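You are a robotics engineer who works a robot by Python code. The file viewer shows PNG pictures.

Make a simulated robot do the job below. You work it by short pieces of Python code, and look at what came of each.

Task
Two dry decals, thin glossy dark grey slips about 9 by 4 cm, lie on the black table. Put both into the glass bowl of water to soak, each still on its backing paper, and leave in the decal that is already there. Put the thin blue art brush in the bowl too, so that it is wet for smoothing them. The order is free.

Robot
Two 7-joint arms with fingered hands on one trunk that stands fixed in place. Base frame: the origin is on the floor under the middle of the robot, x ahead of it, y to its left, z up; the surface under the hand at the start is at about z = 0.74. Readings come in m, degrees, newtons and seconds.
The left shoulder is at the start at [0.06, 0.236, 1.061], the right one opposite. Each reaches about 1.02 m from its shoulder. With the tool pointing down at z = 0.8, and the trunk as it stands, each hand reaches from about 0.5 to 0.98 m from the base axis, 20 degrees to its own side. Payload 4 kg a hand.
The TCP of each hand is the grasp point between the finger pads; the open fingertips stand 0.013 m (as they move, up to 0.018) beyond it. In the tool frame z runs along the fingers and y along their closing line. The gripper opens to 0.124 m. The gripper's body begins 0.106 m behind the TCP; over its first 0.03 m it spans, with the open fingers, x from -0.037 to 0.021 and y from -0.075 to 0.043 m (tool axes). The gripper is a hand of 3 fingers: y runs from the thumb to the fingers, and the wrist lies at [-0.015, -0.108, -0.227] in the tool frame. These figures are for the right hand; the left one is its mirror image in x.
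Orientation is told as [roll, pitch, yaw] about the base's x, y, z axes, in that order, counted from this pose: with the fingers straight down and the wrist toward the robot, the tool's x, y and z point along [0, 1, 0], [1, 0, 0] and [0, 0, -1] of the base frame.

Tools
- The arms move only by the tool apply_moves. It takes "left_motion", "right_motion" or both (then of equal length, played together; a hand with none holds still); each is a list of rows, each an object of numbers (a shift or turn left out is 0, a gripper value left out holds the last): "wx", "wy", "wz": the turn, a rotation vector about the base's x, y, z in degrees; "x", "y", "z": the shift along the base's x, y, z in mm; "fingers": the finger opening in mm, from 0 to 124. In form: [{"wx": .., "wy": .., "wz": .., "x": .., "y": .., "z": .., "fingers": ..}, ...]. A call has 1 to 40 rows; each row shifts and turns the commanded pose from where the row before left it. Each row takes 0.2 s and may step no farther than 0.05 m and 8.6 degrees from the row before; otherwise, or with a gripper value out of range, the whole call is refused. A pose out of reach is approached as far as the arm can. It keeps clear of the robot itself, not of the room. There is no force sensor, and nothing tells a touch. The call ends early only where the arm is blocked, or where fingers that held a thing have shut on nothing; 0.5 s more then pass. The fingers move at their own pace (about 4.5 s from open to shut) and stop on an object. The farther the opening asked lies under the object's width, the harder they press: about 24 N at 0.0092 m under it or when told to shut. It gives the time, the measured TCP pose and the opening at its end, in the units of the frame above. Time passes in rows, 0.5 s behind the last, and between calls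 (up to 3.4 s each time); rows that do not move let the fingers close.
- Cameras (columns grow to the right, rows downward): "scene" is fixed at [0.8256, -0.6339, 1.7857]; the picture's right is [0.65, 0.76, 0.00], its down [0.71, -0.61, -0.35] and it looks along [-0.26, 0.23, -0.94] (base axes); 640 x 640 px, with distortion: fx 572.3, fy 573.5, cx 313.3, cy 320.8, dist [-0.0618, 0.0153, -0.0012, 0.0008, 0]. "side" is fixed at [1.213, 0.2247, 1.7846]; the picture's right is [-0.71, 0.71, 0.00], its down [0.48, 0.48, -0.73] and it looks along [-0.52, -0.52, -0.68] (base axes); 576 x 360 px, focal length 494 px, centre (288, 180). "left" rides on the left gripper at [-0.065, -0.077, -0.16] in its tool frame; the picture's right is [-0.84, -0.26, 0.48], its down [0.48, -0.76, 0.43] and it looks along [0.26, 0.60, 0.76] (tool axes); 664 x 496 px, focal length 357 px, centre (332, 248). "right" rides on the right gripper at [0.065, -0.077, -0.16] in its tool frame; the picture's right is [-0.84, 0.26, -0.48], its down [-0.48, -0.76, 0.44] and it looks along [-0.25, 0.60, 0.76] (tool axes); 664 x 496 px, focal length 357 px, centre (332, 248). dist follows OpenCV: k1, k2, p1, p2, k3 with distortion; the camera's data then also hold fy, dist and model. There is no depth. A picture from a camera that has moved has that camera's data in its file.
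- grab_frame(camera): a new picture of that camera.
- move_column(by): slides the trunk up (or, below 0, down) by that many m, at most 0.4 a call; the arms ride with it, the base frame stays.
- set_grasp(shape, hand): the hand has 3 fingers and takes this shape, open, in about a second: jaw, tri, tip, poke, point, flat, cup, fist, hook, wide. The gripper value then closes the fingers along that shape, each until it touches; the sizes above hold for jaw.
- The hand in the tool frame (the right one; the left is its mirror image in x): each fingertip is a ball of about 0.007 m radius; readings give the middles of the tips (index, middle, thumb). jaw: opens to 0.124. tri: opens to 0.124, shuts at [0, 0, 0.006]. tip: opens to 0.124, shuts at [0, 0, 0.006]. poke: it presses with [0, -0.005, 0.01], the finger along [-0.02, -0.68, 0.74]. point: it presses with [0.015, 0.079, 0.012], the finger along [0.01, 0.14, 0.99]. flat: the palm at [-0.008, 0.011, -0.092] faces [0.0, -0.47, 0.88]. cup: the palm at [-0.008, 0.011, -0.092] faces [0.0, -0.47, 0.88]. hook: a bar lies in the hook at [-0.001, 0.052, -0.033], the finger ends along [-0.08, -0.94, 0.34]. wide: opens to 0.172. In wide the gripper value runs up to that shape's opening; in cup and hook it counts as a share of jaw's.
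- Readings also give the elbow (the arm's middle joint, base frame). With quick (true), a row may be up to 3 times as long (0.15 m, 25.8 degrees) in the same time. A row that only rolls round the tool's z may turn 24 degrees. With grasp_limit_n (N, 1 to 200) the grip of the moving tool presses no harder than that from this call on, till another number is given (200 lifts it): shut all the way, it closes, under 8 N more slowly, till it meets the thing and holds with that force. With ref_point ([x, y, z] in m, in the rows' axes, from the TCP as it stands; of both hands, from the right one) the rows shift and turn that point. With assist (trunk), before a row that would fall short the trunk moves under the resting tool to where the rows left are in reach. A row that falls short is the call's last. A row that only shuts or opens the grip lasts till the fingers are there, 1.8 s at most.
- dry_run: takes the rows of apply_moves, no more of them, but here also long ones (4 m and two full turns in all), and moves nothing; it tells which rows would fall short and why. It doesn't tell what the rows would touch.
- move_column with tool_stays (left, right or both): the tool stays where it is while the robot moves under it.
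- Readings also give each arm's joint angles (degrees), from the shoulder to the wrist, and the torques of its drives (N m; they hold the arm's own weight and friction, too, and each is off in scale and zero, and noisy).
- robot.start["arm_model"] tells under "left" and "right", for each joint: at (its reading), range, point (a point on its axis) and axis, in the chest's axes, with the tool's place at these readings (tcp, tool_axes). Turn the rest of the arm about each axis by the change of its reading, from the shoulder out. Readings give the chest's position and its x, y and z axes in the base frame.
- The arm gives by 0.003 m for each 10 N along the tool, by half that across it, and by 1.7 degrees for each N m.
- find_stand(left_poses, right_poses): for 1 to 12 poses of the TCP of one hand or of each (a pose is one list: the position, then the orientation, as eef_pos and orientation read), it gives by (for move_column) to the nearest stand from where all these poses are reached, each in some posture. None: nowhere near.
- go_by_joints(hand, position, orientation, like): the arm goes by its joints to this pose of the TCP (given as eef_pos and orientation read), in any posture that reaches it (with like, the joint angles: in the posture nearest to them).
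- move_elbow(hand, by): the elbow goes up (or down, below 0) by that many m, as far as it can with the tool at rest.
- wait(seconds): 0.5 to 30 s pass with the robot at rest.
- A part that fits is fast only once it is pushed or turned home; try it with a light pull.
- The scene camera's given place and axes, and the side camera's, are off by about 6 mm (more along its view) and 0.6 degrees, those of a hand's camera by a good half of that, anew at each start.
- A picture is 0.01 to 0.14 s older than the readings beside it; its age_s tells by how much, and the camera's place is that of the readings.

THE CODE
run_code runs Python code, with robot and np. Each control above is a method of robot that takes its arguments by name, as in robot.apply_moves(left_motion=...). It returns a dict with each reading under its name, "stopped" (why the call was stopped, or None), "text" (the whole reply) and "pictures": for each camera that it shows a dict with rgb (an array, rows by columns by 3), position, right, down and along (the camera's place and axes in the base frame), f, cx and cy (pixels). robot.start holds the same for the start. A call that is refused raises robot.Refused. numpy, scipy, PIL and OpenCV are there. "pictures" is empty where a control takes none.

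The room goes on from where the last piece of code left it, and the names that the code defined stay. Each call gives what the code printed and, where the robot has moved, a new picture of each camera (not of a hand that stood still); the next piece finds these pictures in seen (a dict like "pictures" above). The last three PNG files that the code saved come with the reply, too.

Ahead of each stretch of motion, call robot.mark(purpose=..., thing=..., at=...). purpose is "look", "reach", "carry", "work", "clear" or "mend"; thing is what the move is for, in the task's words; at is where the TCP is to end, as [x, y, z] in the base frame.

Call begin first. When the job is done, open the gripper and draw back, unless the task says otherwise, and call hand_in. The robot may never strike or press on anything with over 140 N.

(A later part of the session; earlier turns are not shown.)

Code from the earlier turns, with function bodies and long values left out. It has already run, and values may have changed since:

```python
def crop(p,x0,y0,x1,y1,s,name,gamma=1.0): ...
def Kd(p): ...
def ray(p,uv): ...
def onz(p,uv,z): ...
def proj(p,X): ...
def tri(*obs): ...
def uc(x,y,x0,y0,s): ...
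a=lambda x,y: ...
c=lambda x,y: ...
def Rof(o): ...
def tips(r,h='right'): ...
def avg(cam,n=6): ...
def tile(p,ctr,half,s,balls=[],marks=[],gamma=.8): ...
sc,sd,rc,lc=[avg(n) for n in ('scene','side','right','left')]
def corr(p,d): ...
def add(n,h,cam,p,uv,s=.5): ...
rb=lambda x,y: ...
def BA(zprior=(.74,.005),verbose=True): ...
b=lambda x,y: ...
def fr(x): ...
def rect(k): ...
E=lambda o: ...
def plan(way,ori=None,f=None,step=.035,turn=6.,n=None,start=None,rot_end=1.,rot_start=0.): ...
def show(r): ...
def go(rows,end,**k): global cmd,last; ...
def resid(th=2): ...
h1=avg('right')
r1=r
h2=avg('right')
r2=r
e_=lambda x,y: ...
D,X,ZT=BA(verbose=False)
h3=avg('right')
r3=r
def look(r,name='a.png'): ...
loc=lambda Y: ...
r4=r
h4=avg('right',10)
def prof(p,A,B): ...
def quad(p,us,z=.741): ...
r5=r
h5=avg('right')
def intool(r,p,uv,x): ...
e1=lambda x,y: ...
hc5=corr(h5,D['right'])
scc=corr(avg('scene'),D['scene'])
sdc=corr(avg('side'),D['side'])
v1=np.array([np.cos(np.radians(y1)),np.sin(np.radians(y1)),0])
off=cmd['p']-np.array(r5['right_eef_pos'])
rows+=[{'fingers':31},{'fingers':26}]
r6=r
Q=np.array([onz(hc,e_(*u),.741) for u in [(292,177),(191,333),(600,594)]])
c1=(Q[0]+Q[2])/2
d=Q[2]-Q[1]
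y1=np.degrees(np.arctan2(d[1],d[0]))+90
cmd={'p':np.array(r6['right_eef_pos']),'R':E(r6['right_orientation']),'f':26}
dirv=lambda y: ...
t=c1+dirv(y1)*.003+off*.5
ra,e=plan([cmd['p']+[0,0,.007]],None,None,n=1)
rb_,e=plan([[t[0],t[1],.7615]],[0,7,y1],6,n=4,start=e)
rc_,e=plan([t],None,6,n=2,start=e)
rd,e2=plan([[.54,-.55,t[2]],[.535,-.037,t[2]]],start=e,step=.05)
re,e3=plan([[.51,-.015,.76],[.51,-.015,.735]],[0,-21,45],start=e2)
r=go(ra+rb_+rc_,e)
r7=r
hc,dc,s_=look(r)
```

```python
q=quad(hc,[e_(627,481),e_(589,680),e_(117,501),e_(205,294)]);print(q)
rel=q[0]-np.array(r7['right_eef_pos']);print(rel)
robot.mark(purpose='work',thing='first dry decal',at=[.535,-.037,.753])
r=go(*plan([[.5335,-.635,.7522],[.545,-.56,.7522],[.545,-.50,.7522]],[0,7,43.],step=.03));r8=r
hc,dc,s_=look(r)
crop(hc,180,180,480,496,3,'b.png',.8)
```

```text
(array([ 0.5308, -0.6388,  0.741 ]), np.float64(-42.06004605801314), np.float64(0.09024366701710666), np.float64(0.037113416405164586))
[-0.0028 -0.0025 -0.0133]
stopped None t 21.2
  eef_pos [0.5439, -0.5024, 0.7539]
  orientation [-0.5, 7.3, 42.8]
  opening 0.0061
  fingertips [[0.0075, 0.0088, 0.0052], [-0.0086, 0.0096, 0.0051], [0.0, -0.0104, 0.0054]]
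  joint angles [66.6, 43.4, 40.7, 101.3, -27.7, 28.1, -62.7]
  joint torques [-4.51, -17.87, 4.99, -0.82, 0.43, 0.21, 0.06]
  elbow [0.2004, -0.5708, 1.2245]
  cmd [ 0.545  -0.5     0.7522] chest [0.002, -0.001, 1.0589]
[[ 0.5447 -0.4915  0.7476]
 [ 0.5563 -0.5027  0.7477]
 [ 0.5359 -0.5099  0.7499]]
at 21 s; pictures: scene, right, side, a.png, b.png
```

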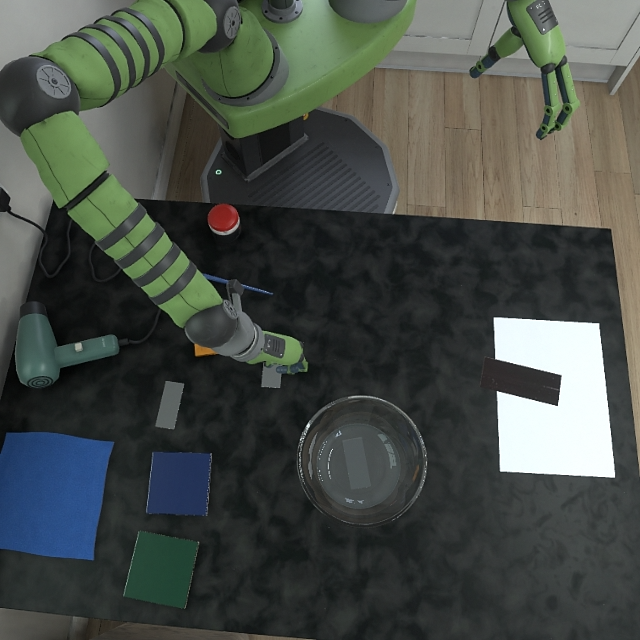

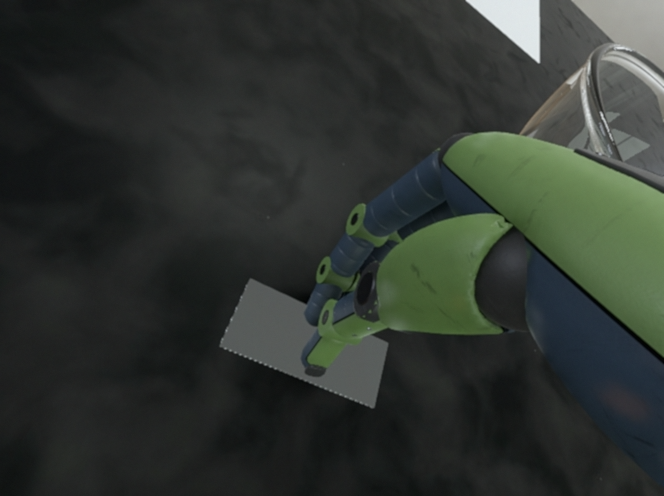

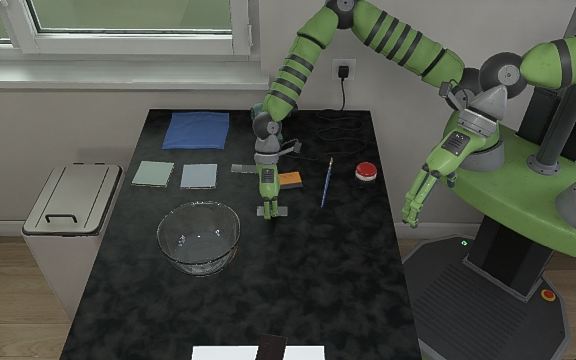

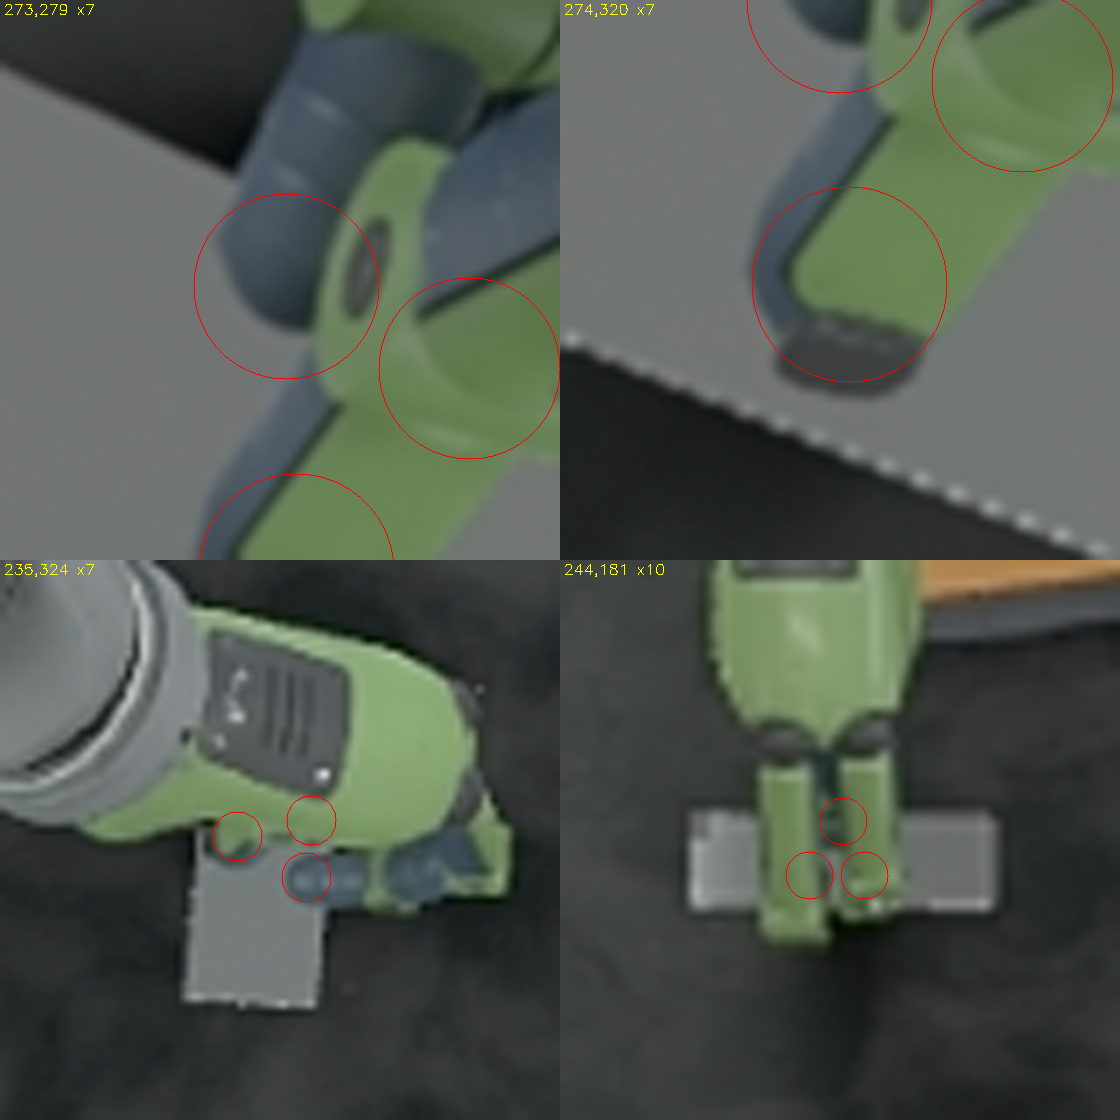

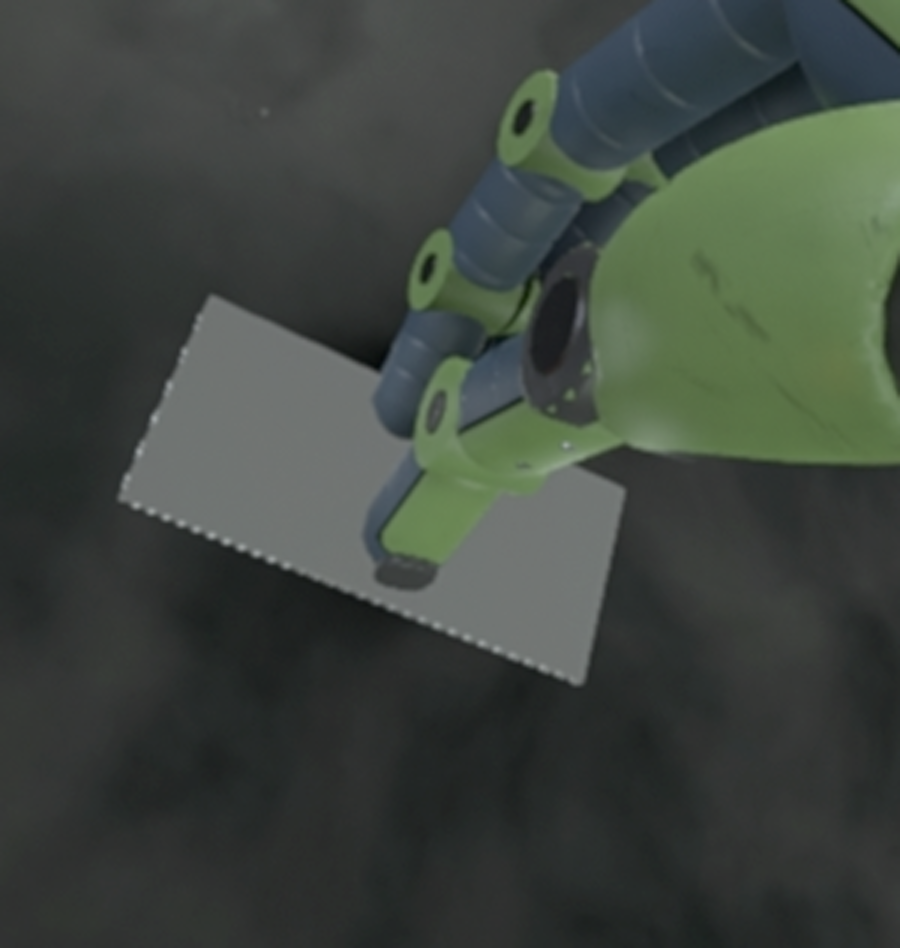

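```python
q=quad(hc,[e_(627,488),e_(583,687),e_(118,499),e_(210,293)]);print(q)
rel=q[0]-cmd['p']
g=s_['rgb'].astype(float).mean(2);EP=[]
for x in range(400,600,4):
    y0=int(215+(x-400)*14/211);col=g[y0-5:y0+6,x-1:x+2].mean(1);dd=np.maximum(-np.diff(col),0)**2
    EP.append(onz(s_,(x,y0-5+.5+(dd*np.arange(10)).sum()/dd.sum()),.74))
EP=np.array(EP);e0=EP.mean(0);ed=np.linalg.svd(EP-e0)[2][0];ed*=np.sign(ed[0]);en=np.array([-ed[1],ed[0],0])
print(e0,np.degrees(np.arctan2(ed[1],ed[0])),np.std((EP-e0)@en))
ept=e0+ed*((np.array([.527,-.029,.74])-e0)@ed);print(ept)
t=ept-en*.013-rel;t[2]=.7522;print(t)
robot.mark(purpose='work',thing='first dry decal',at=[float(x) for x in t])
r=go(*plan([t],[0,7,42.5],step=.035));r9=r
hc,dc,s_=look(r)
crop(hc,180,180,480,496,3,'b.png',.8)
```

```text
(array([ 0.5423, -0.5033,  0.741 ]), np.float64(-44.677601850422896), np.float64(0.08947788724724053), np.float64(0.03719284167827603))
[0.607  0.0547 0.74  ] 45.16369285415644 0.0003050496961179717
[ 0.5254 -0.0274  0.74  ]
[ 0.5373 -0.0333  0.7522]
stopped None t 25.4
  eef_pos [0.5378, -0.0324, 0.7531]
  orientation [-0.3, 7.1, 42.3]
  opening 0.006
  fingertips [[0.0076, 0.0101, 0.0043], [-0.0086, 0.0096, 0.0051], [-0.0003, -0.0102, 0.0066]]
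  joint angles [-21.8, 47.6, -8.7, 119.6, -7.3, -8.2, -21.9]
  joint torques [-6.5, -15.27, 2.33, -2.57, 0.04, -0.31, 0.04]
  elbow [0.362, -0.2147, 1.3225]
  cmd [ 0.5373 -0.0333  0.7522] chest [0.0018, -0.0009, 1.0616]
[[ 0.5397 -0.0204  0.7475]
 [ 0.5502 -0.0328  0.7469]
 [ 0.5299 -0.04    0.7478]]
at 25 s; pictures: scene, right, side, a.png, b.png
```

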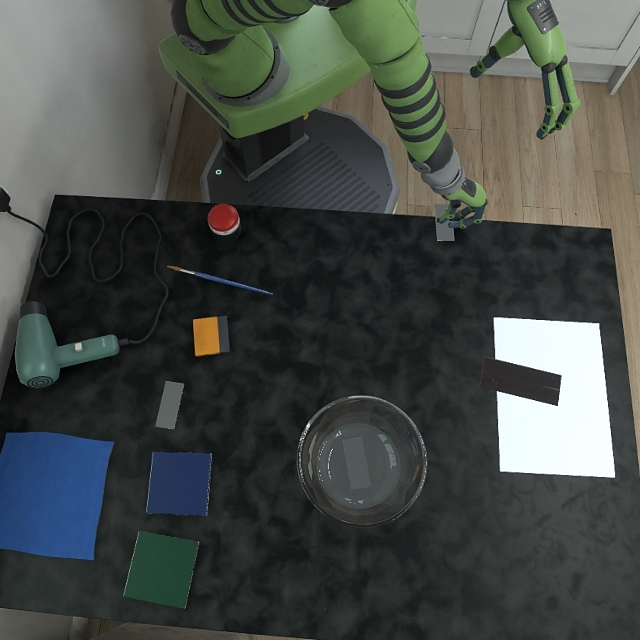

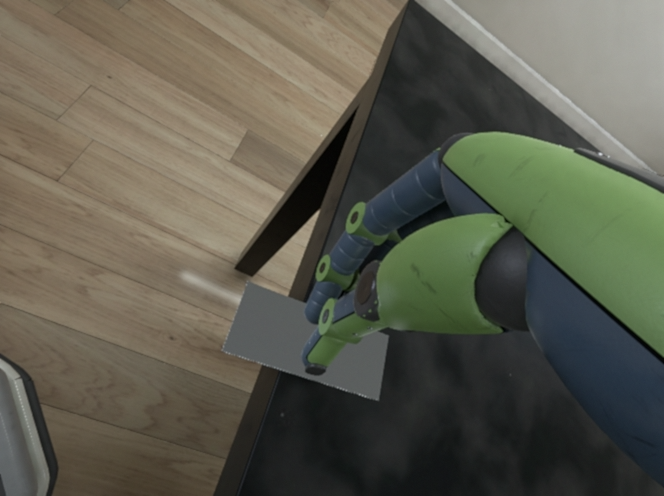

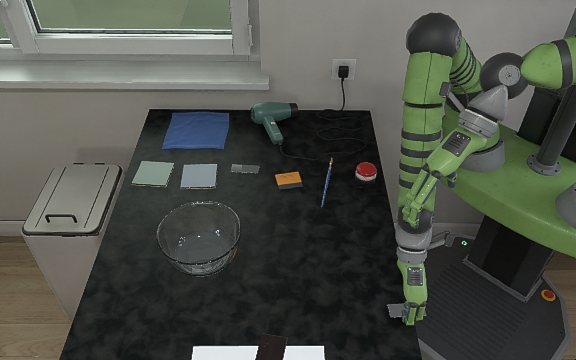

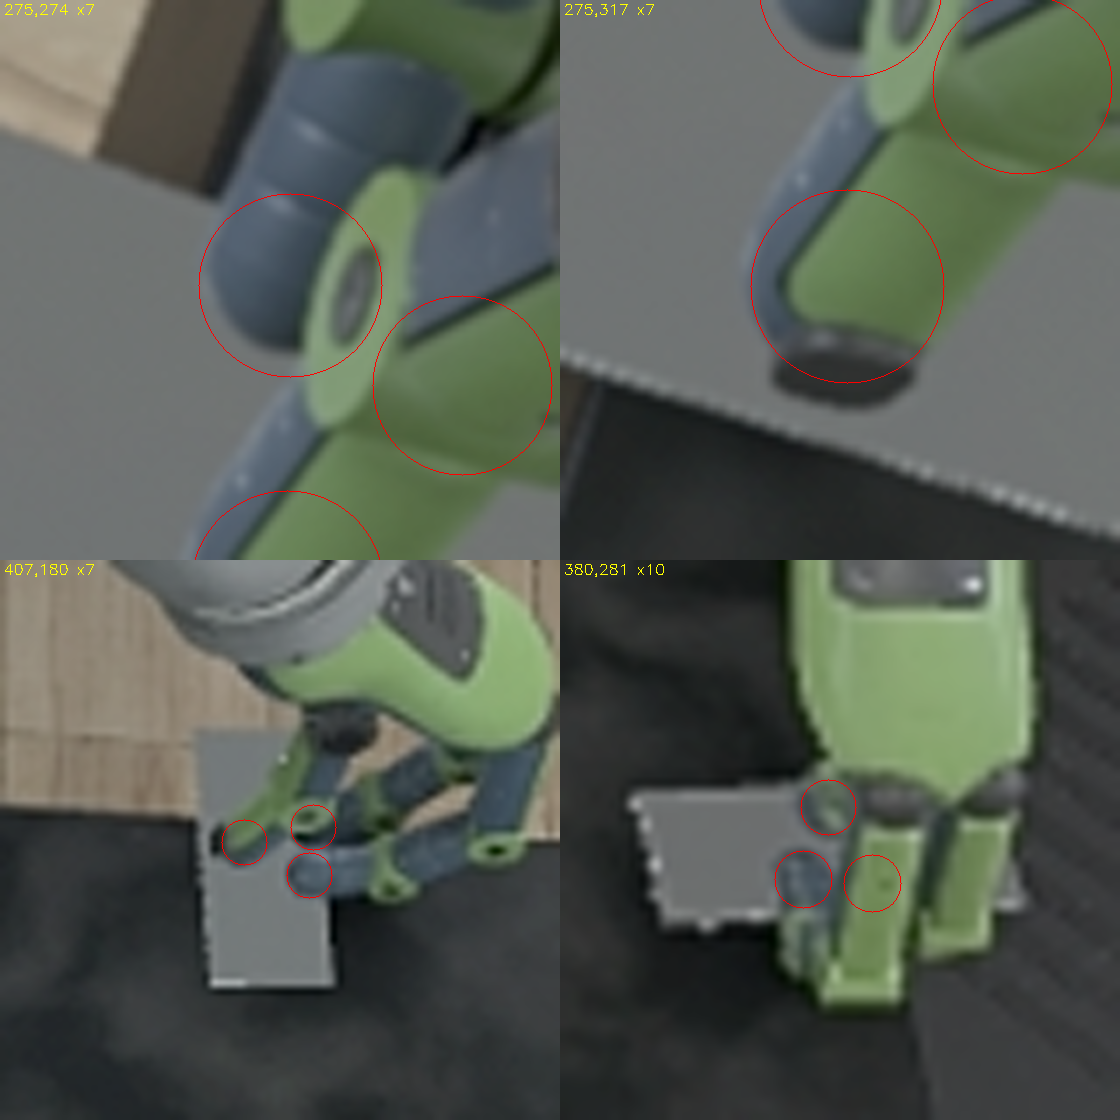

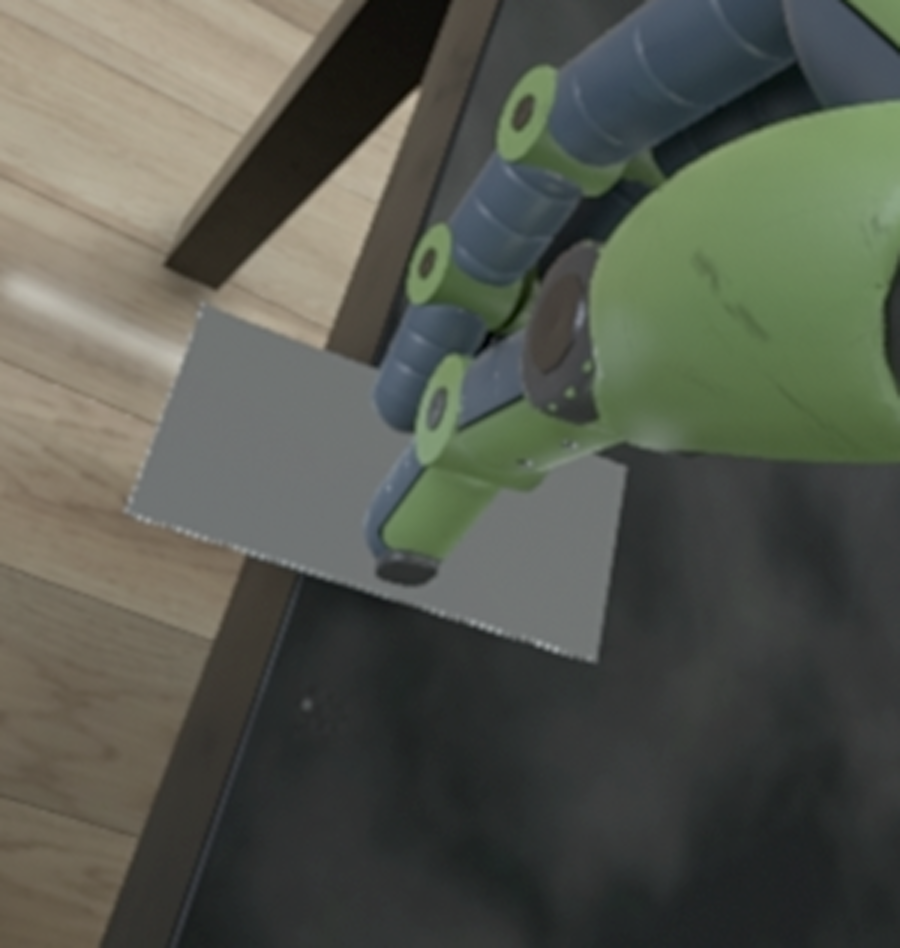

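```python
us=[e_(627,467),e_(597,662),e_(125,513),e_(201,303)]
q=quad(hc,us,.7405);print(q)
eloc=lambda Y:(np.array([(Y-ept)@ed,(Y-ept)@en,Y[2]-.74])*1000).round(1)
print('corners',[eloc(onz(hc,u,.7405)) for u in us],'centre',eloc(q[0]))
print('edge',[eloc(onz(hc,e_(*u),.7395)) for u in [(302,576),(173,945),(499,5),(435,195)]])
print('tips',[eloc(t) for t in tips(r9)],'cmd',eloc(cmd['p']))
print('scene',[eloc(onz(s_,uc(x,y-560,407,180,7),.7405)) for x,y in [(195,732),(210,988),(335,986)]])
print('IP',intool(r9,avg('right'),e_(438,407),.0095))
Y=tri((hc,e_(438,407)),(s_,uc(310,819-560,407,180,7)));print(Y)
o,d=ray(s_,uc(310,819-560,407,180,7));R=Rof(r9['right_orientation']);o=R.T@(o-r9['right_eef_pos']);d=R.T@d;print(o+d*(-.0095-o[0])/d[0])
crop(s_,415,165,500,250,11,'a.png',.8)
```

```text
(array([ 0.536 , -0.0336,  0.7405]), np.float64(-41.178800641082994), np.float64(0.08966862041040606), np.float64(0.036574304008485665))
corners [array([ 24.3, -55.5,   0.5]), array([-12.3, -57.8,   0.5]), array([-17.9,  31.5,   0.5]), array([18.5, 34.1,  0.5])] centre [  3.1 -11.9   0.5]
edge [array([-16.9,   0.4,  -0.5]), array([-69.6,   0.5,  -0.5]), array([110.9,   0.8,  -0.5]), array([59.7,  0.3, -0.5])]
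tips [array([15.1, -5.3,  7.5]), array([ 13.7, -21.4,   6.9]), array([ -5.7, -12.1,   7.8])] cmd [  4.2 -12.6  12.2]
scene [array([-19. ,  29.4,   0.5]), array([-14.7, -58.2,   0.5]), array([ 22.4, -54.7,   0.5])]
IP [  9.5   2.1 -14.9]
(array([ 0.5399, -0.0235,  0.7558]), [0.0007, 0.0007])
[-0.0095 -0.0008 -0.0258]
at 25 s; pictures: a.png
```

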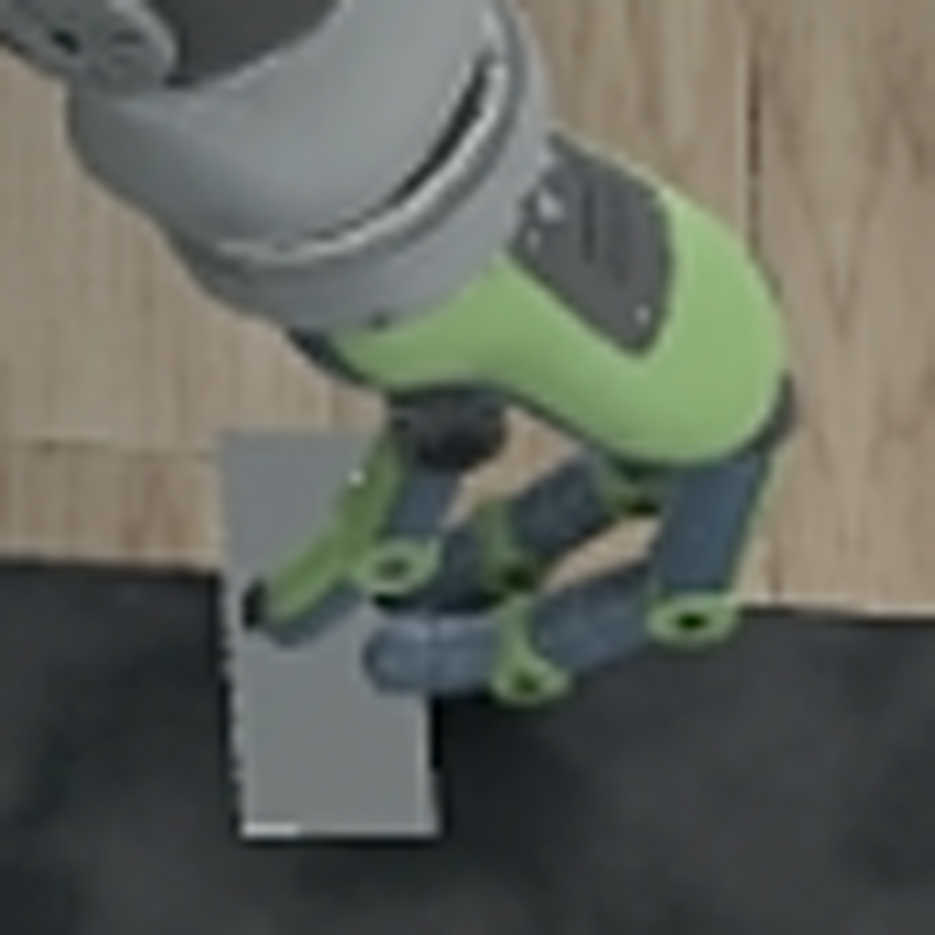

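```python
def pinchpose(q):
    y=q[1]+90;t=q[0]+dirv(y+90)*(.0448-.0136)+dirv(y)*(-.0071);t[2]=.7325
    return t,y
tp,yp=pinchpose(q);print(tp,yp)
ra,e=plan([cmd['p']+[0,0,.012]],None,None,n=2)
rb_,e=plan([[tp[0],tp[1],.774]],[0,-19,yp],66,n=9,start=e)
rc_,e=plan([[tp[0],tp[1],.744]],None,66,n=4,start=e)
print(robot.dry_run(right_motion=ra+rb_+rc_)['text'])
robot.mark(purpose='reach',thing='first dry decal',at=[float(x) for x in tp])
r=go(ra+rb_+rc_,e);r10=r
hc,dc,s_=look(r)
crop(hc,180,180,480,496,3,'b.png',.8)
crop(s_,400,165,485,250,11,'c.png',.8)
```

```text
[ 0.5079 -0.0184  0.7325] 48.821199358917006
every row is in reach
right fingertips at the last pose, as now bent (base frame): [[0.51, -0.003, 0.741], [0.522, -0.014, 0.741], [0.503, -0.022, 0.732]]
stopped None t 29.1
  eef_pos [0.5085, -0.0153, 0.743]
  orientation [0.0, -18.7, 48.7]
  opening 0.0647
  fingertips [[0.008, 0.0394, 0.0049], [-0.0092, 0.0394, 0.005], [0.0003, -0.0402, 0.0061]]
  joint angles [-2.6, 51.4, 1.8, 133.3, -28.2, -45.6, -24.8]
  joint torques [-7.35, -18.68, 3.45, -0.81, -0.13, -0.94, 0.03]
  elbow [0.3968, -0.2947, 1.2718]
  cmd [ 0.5079 -0.0184  0.744 ] chest [0.0012, -0.0003, 1.0611]
[[ 0.5282  0.0192  0.751 ]
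 [ 0.5411  0.0079  0.7509]
 [ 0.4844 -0.0422  0.7243]]
at 29 s; pictures: scene, right, side, a.png, b.png, c.png
```

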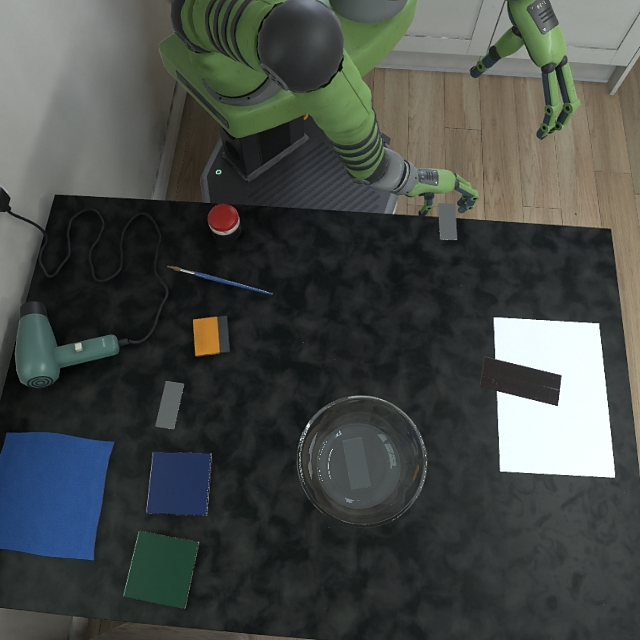

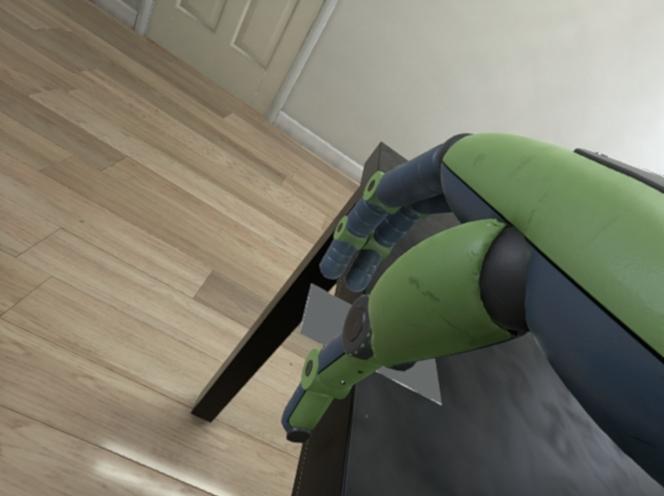

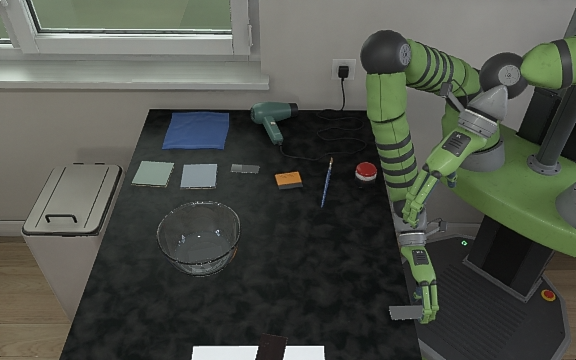

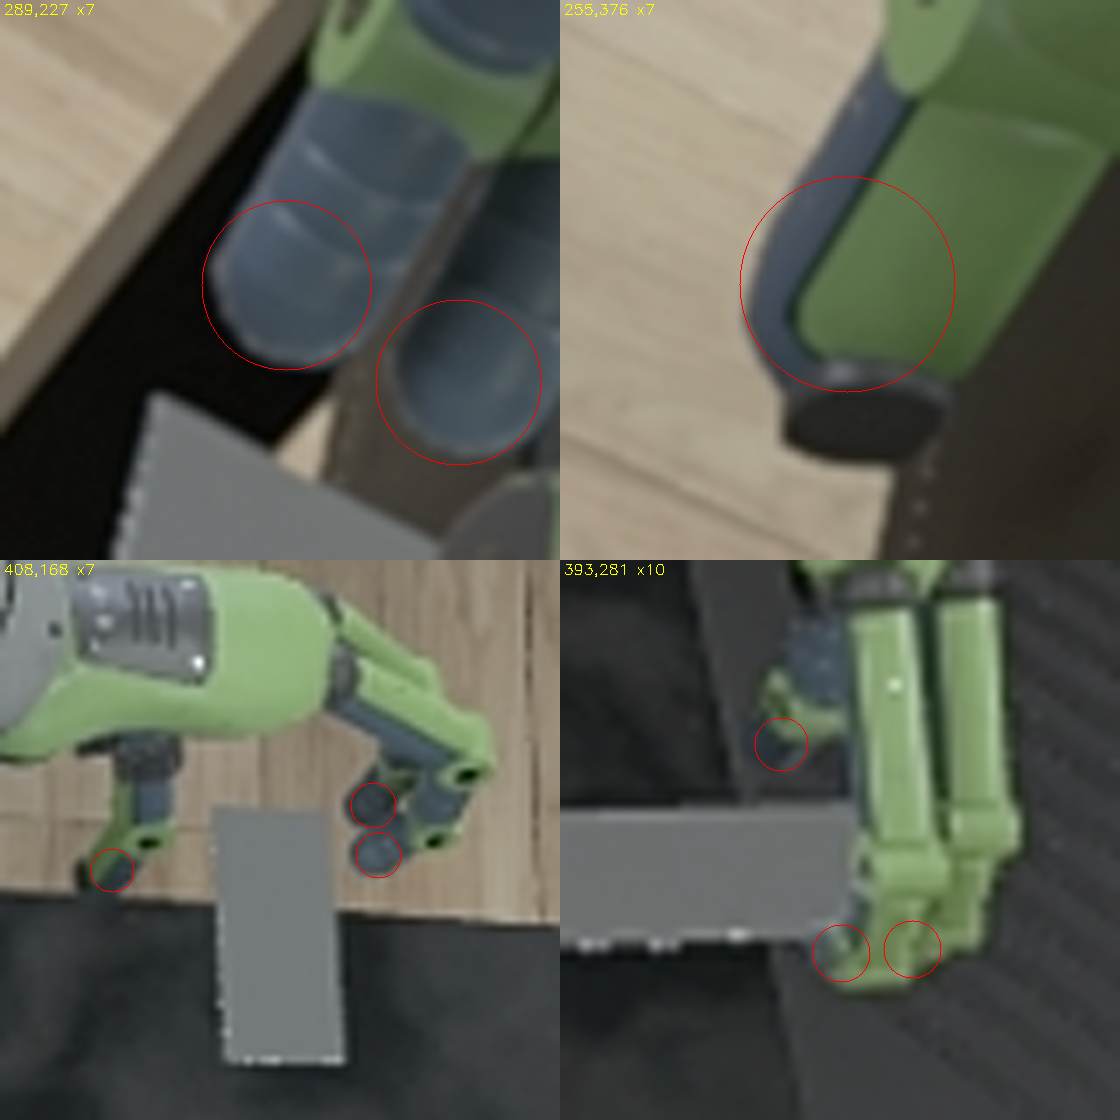

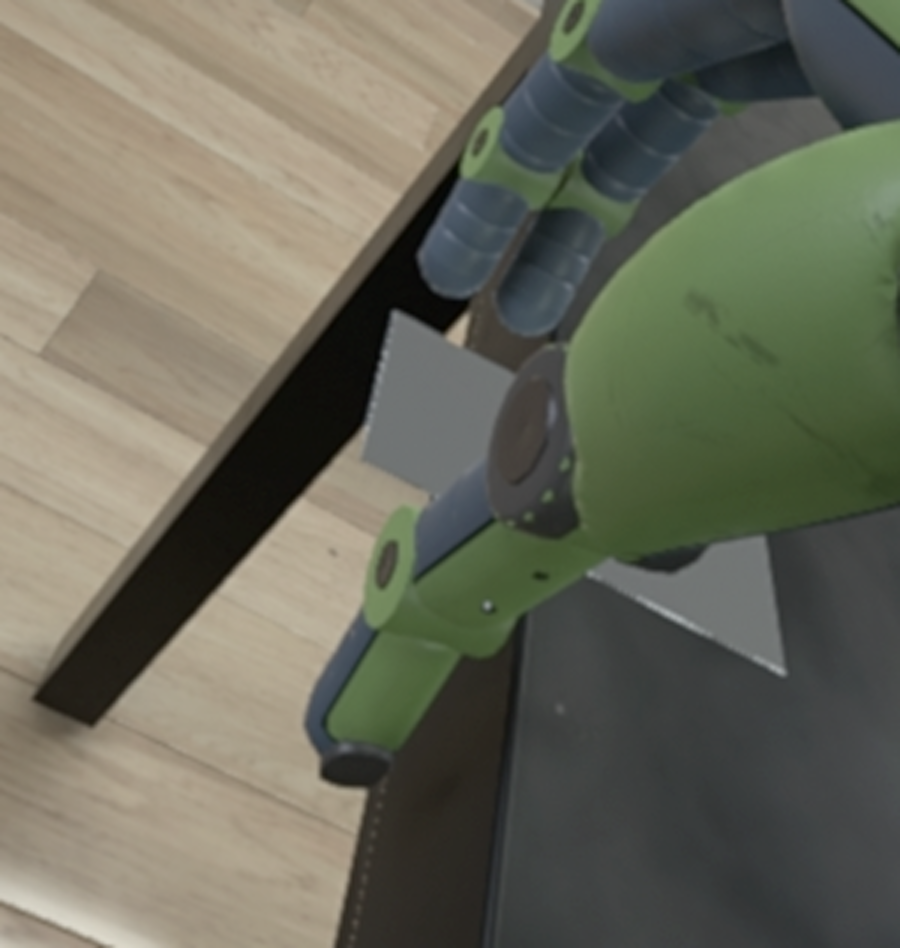

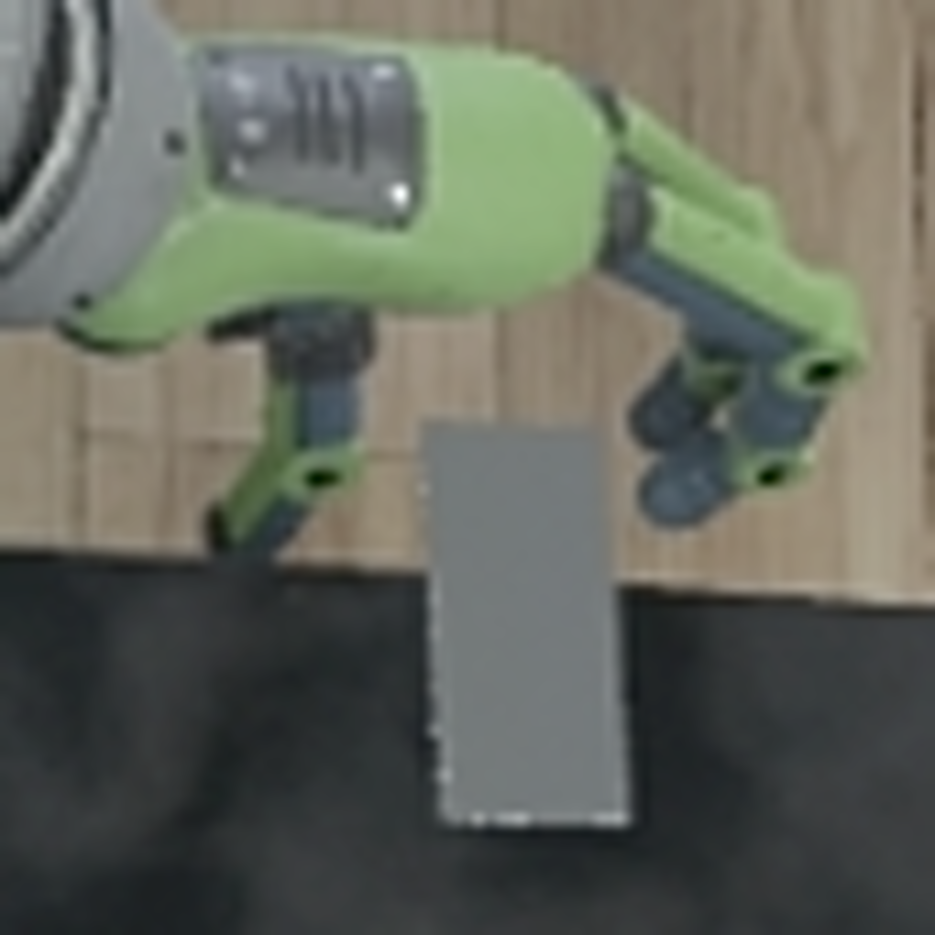

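```python
Q=np.array([onz(hc,e_(*u),.7405) for u in [(393,308),(362,459),(787,676)]])
print([eloc(x) for x in Q],np.linalg.norm(Q[0]-Q[1]),np.linalg.norm(Q[2]-Q[1]))
c11=lambda x,y:uc(x,y,400,165,11)
print('scene',[eloc(onz(s_,c11(*u),.7405)) for u in [(600,432),(421,424),(440,826),(633,826)]])
print('edge',[eloc(onz(hc,e_(*u),.7395)) for u in [(525,620),(490,940)]],[eloc(onz(s_,c11(*u),.7395)) for u in [(400,571),(700,588)]])
print('tips',[eloc(t) for t in tips(r10)],'tcp',eloc(np.array(r10['right_eef_pos'])),'cmd',eloc(cmd['p']))
h10=avg('right');ip=intool(r10,h10,e_(386,564),.0095);print(ip)
R=Rof(r10['right_orientation']);IP=r10['right_eef_pos']+R@(ip*[0,1,1]/1000);print('IP',eloc(IP))
print('IP far disc predicted',proj(s_,IP-R[:,0]*.0095),'seen',c11(322,475))
```

```text
[array([27.5, 35.7,  0.5]), array([-9.5, 33.1,  0.5]), array([ -5.6, -57. ,   0.5])] 0.0370519179737704 0.09018298062815396
scene [array([23. , 33.4,  0.5]), array([-11.8,  32.5,   0.5]), array([ -8.5, -55.2,   0.5]), array([ 28. , -52.5,   0.5])]
edge [array([-21.6,  -1.4,  -0.5]), array([-67.6,  -1.4,  -0.5])] [array([-15.8,   0.1,  -0.5]), array([41.9,  0.7, -0.5])]
tips [array([35. , 30.9, 11. ]), array([36.1, 13.7, 10.9]), array([-39.4,  18.6, -15.7])] tcp [-3.3 20.5  3. ] cmd [-6.  18.8  4. ]
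[  9.5 -25.2 -15.3]
IP [-32.   18.7   9.4]
IP far disc predicted [[429.335  209.7415]] seen (428.8181818181818, 207.72727272727272)
at 29 s; pictures: none, as the robot has not moved
```

```python
t=cmd['p']+ed*.0065-en*.001+[0,0,-.0097]
rows,e=plan([t],[0,-21,48.3],62,n=3)
rows+=[{'fingers':56},{'fingers':50},{'fingers':42},{}];e['f']=42
r=go(rows,e,grasp_limit_n=6);r11=r
hc,dc,s_=look(r)
crop(hc,180,180,480,496,3,'b.png',.8)
crop(s_,400,165,485,250,11,'c.png',.8)
print('tips',[eloc(t) for t in tips(r)])
```

```text
stopped None t 33.0
  eef_pos [0.5136, -0.0112, 0.7324]
  orientation [0.1, -20.7, 48.2]
  opening 0.0332
  fingertips [[0.0083, 0.0246, 0.0051], [-0.0094, 0.025, 0.0055], [-0.0008, -0.023, 0.0076]]
  joint angles [-1.6, 54.1, 1.9, 132.0, -29.0, -48.6, -25.2]
  joint torques [-6.68, -18.61, 3.48, -0.99, -0.35, -0.88, 0.1]
  elbow [0.4066, -0.2921, 1.2532]
  cmd [ 0.5132 -0.0145  0.7343] chest [0.0012, -0.0003, 1.0611]
[[ 0.5239  0.0128  0.7363]
 [ 0.5375  0.0014  0.7361]
 [ 0.5016 -0.0258  0.7172]]
tips [array([27.5, 29.4, -3.7]), array([29. , 11.7, -3.9]), array([-15.6,  18. , -22.8])]
at 33 s; pictures: scene, right, side, a.png, b.png, c.png
```

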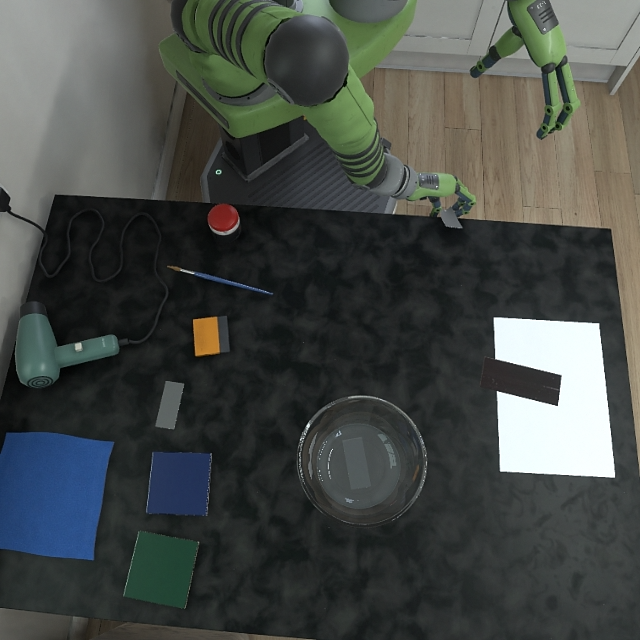

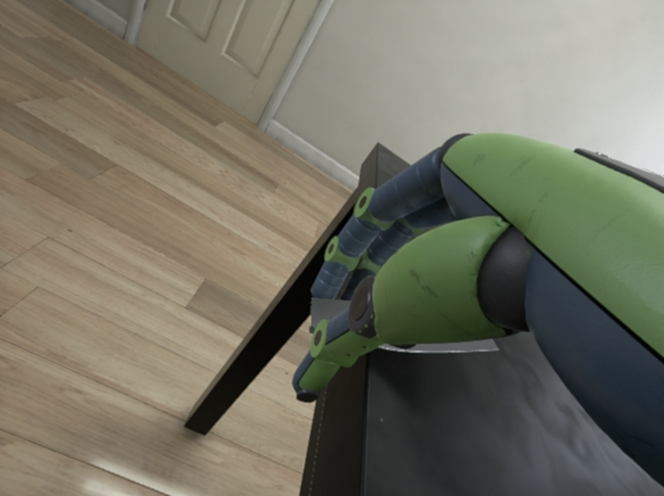

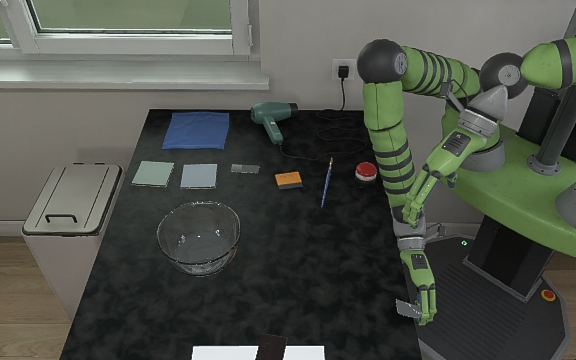

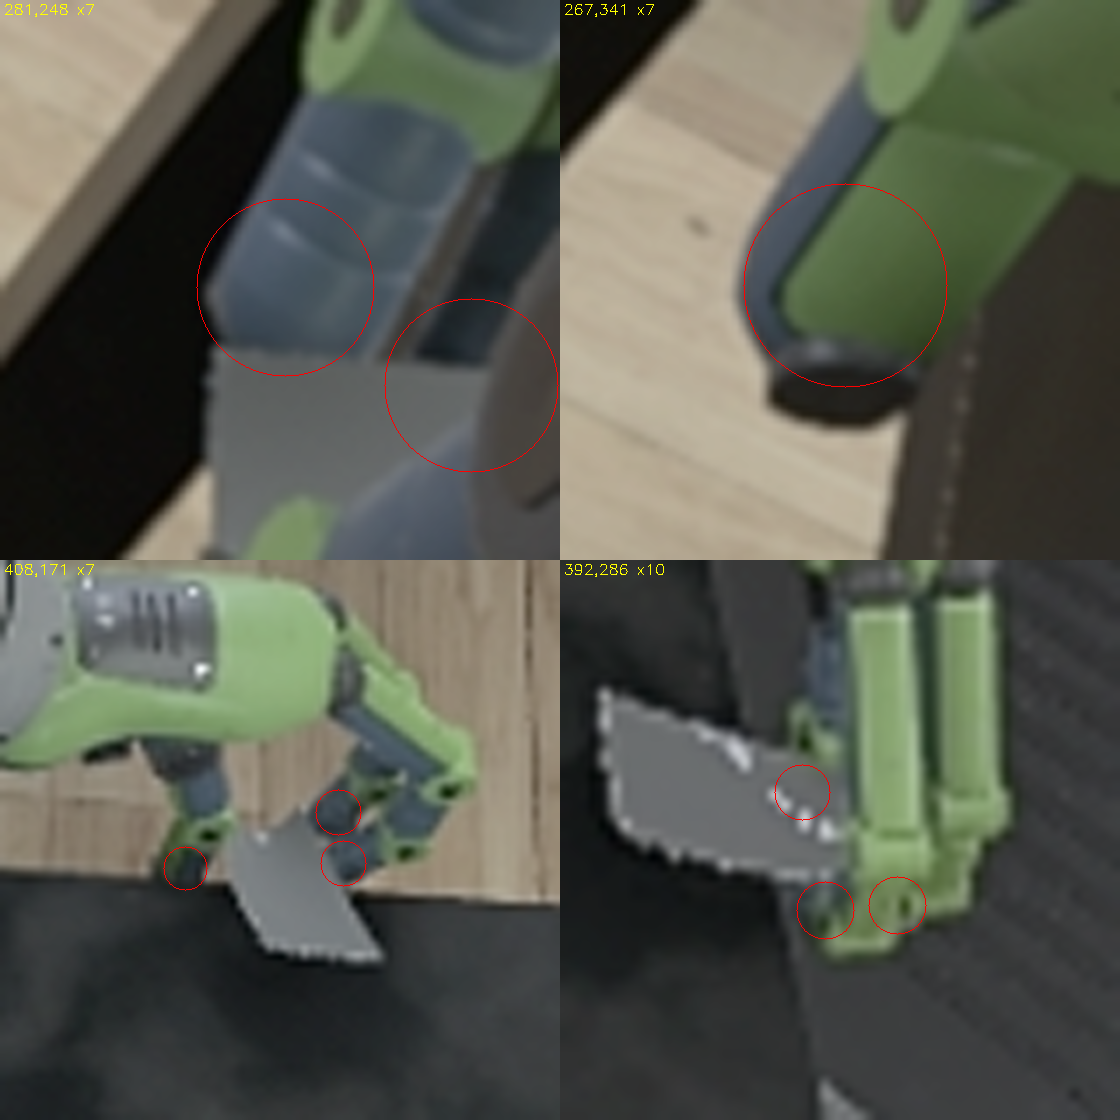

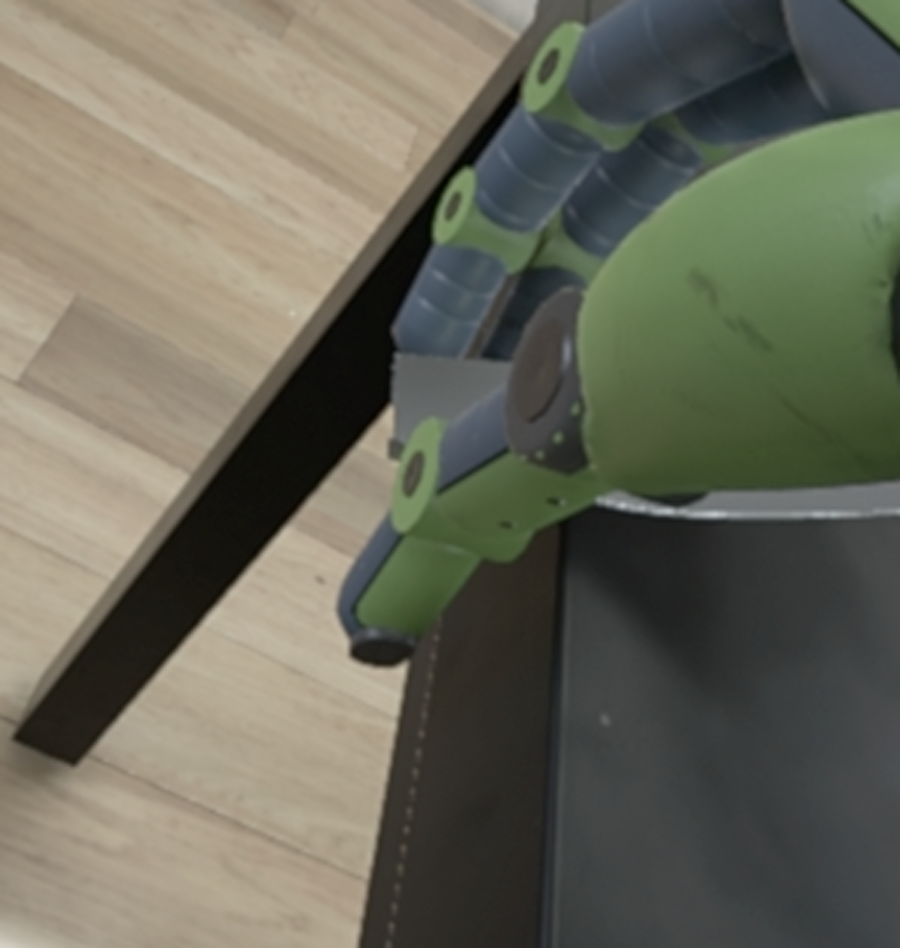

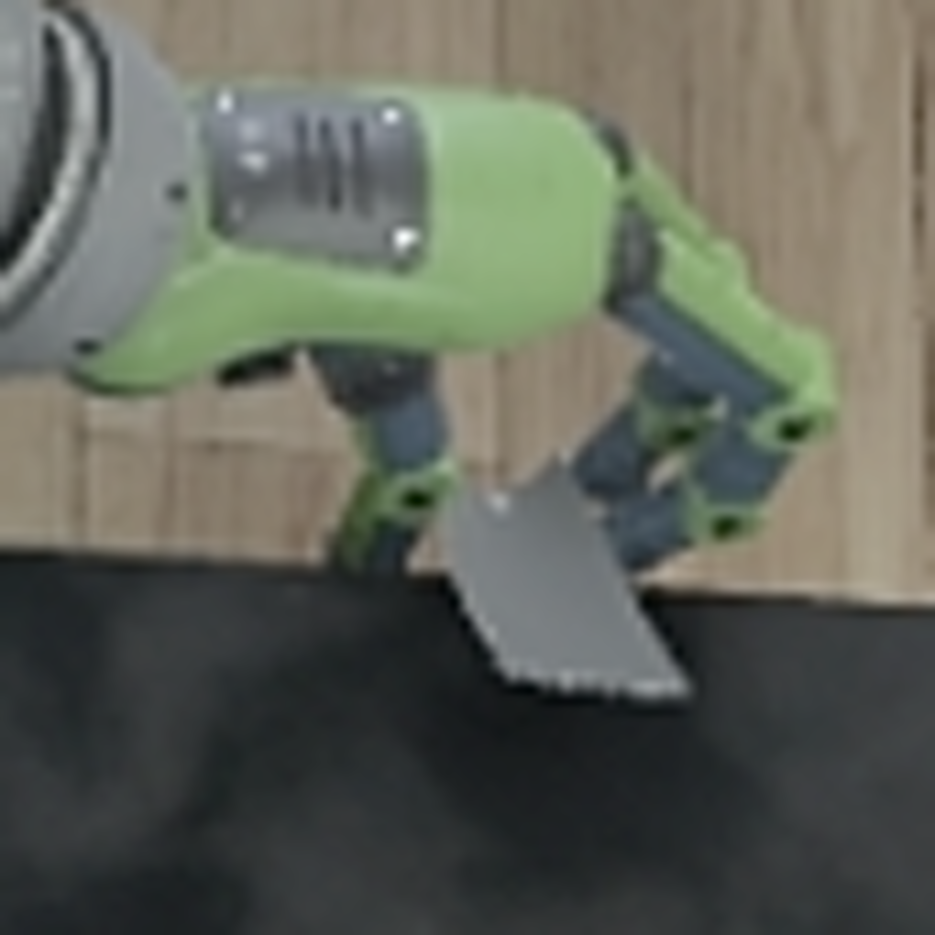

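```python
t10=lambda x,y:uc(x-560,y-560,392,286,10)
F1=tri((s_,c11(692,695)),(dc,t10(620,830)));F2=tri((s_,c11(505,680)),(dc,t10(603,688)),(hc,(499,350)))
N1=tri((s_,c11(555,455)),(hc,e_(393,352)));N2=tri((s_,c11(455,465)),(hc,e_(388,438)))
for n,(Y,er) in dict(F1=F1,F2=F2,N1=N1,N2=N2).items(): print(n,eloc(Y),er,(Rof(r11['right_orientation']).T@(Y-r11['right_eef_pos'])*1000).round(1))
crop(hc,290,260,380,370,10,'a.png',.7)
crop(hc,330,280,530,400,5,'b.png',.7)
```

```text
F1 [ 31.4 -43.7  34.6] [0.0002, 0.0002] [-64.8  38.1 -30.9]
F2 [ -3.6 -44.4  40.2] [0.0016, 0.0012, 0.0008] [-63.6   7.3 -48.4]
N1 [16.7 32.8 -5.3] [0.0017, 0.0017] [12.3 14.1  2.9]
N2 [-2.3 29.6 -5.8] [0.0021, 0.0021] [10.1 -4.  -3.4]
at 33 s; pictures: a.png, b.png
```

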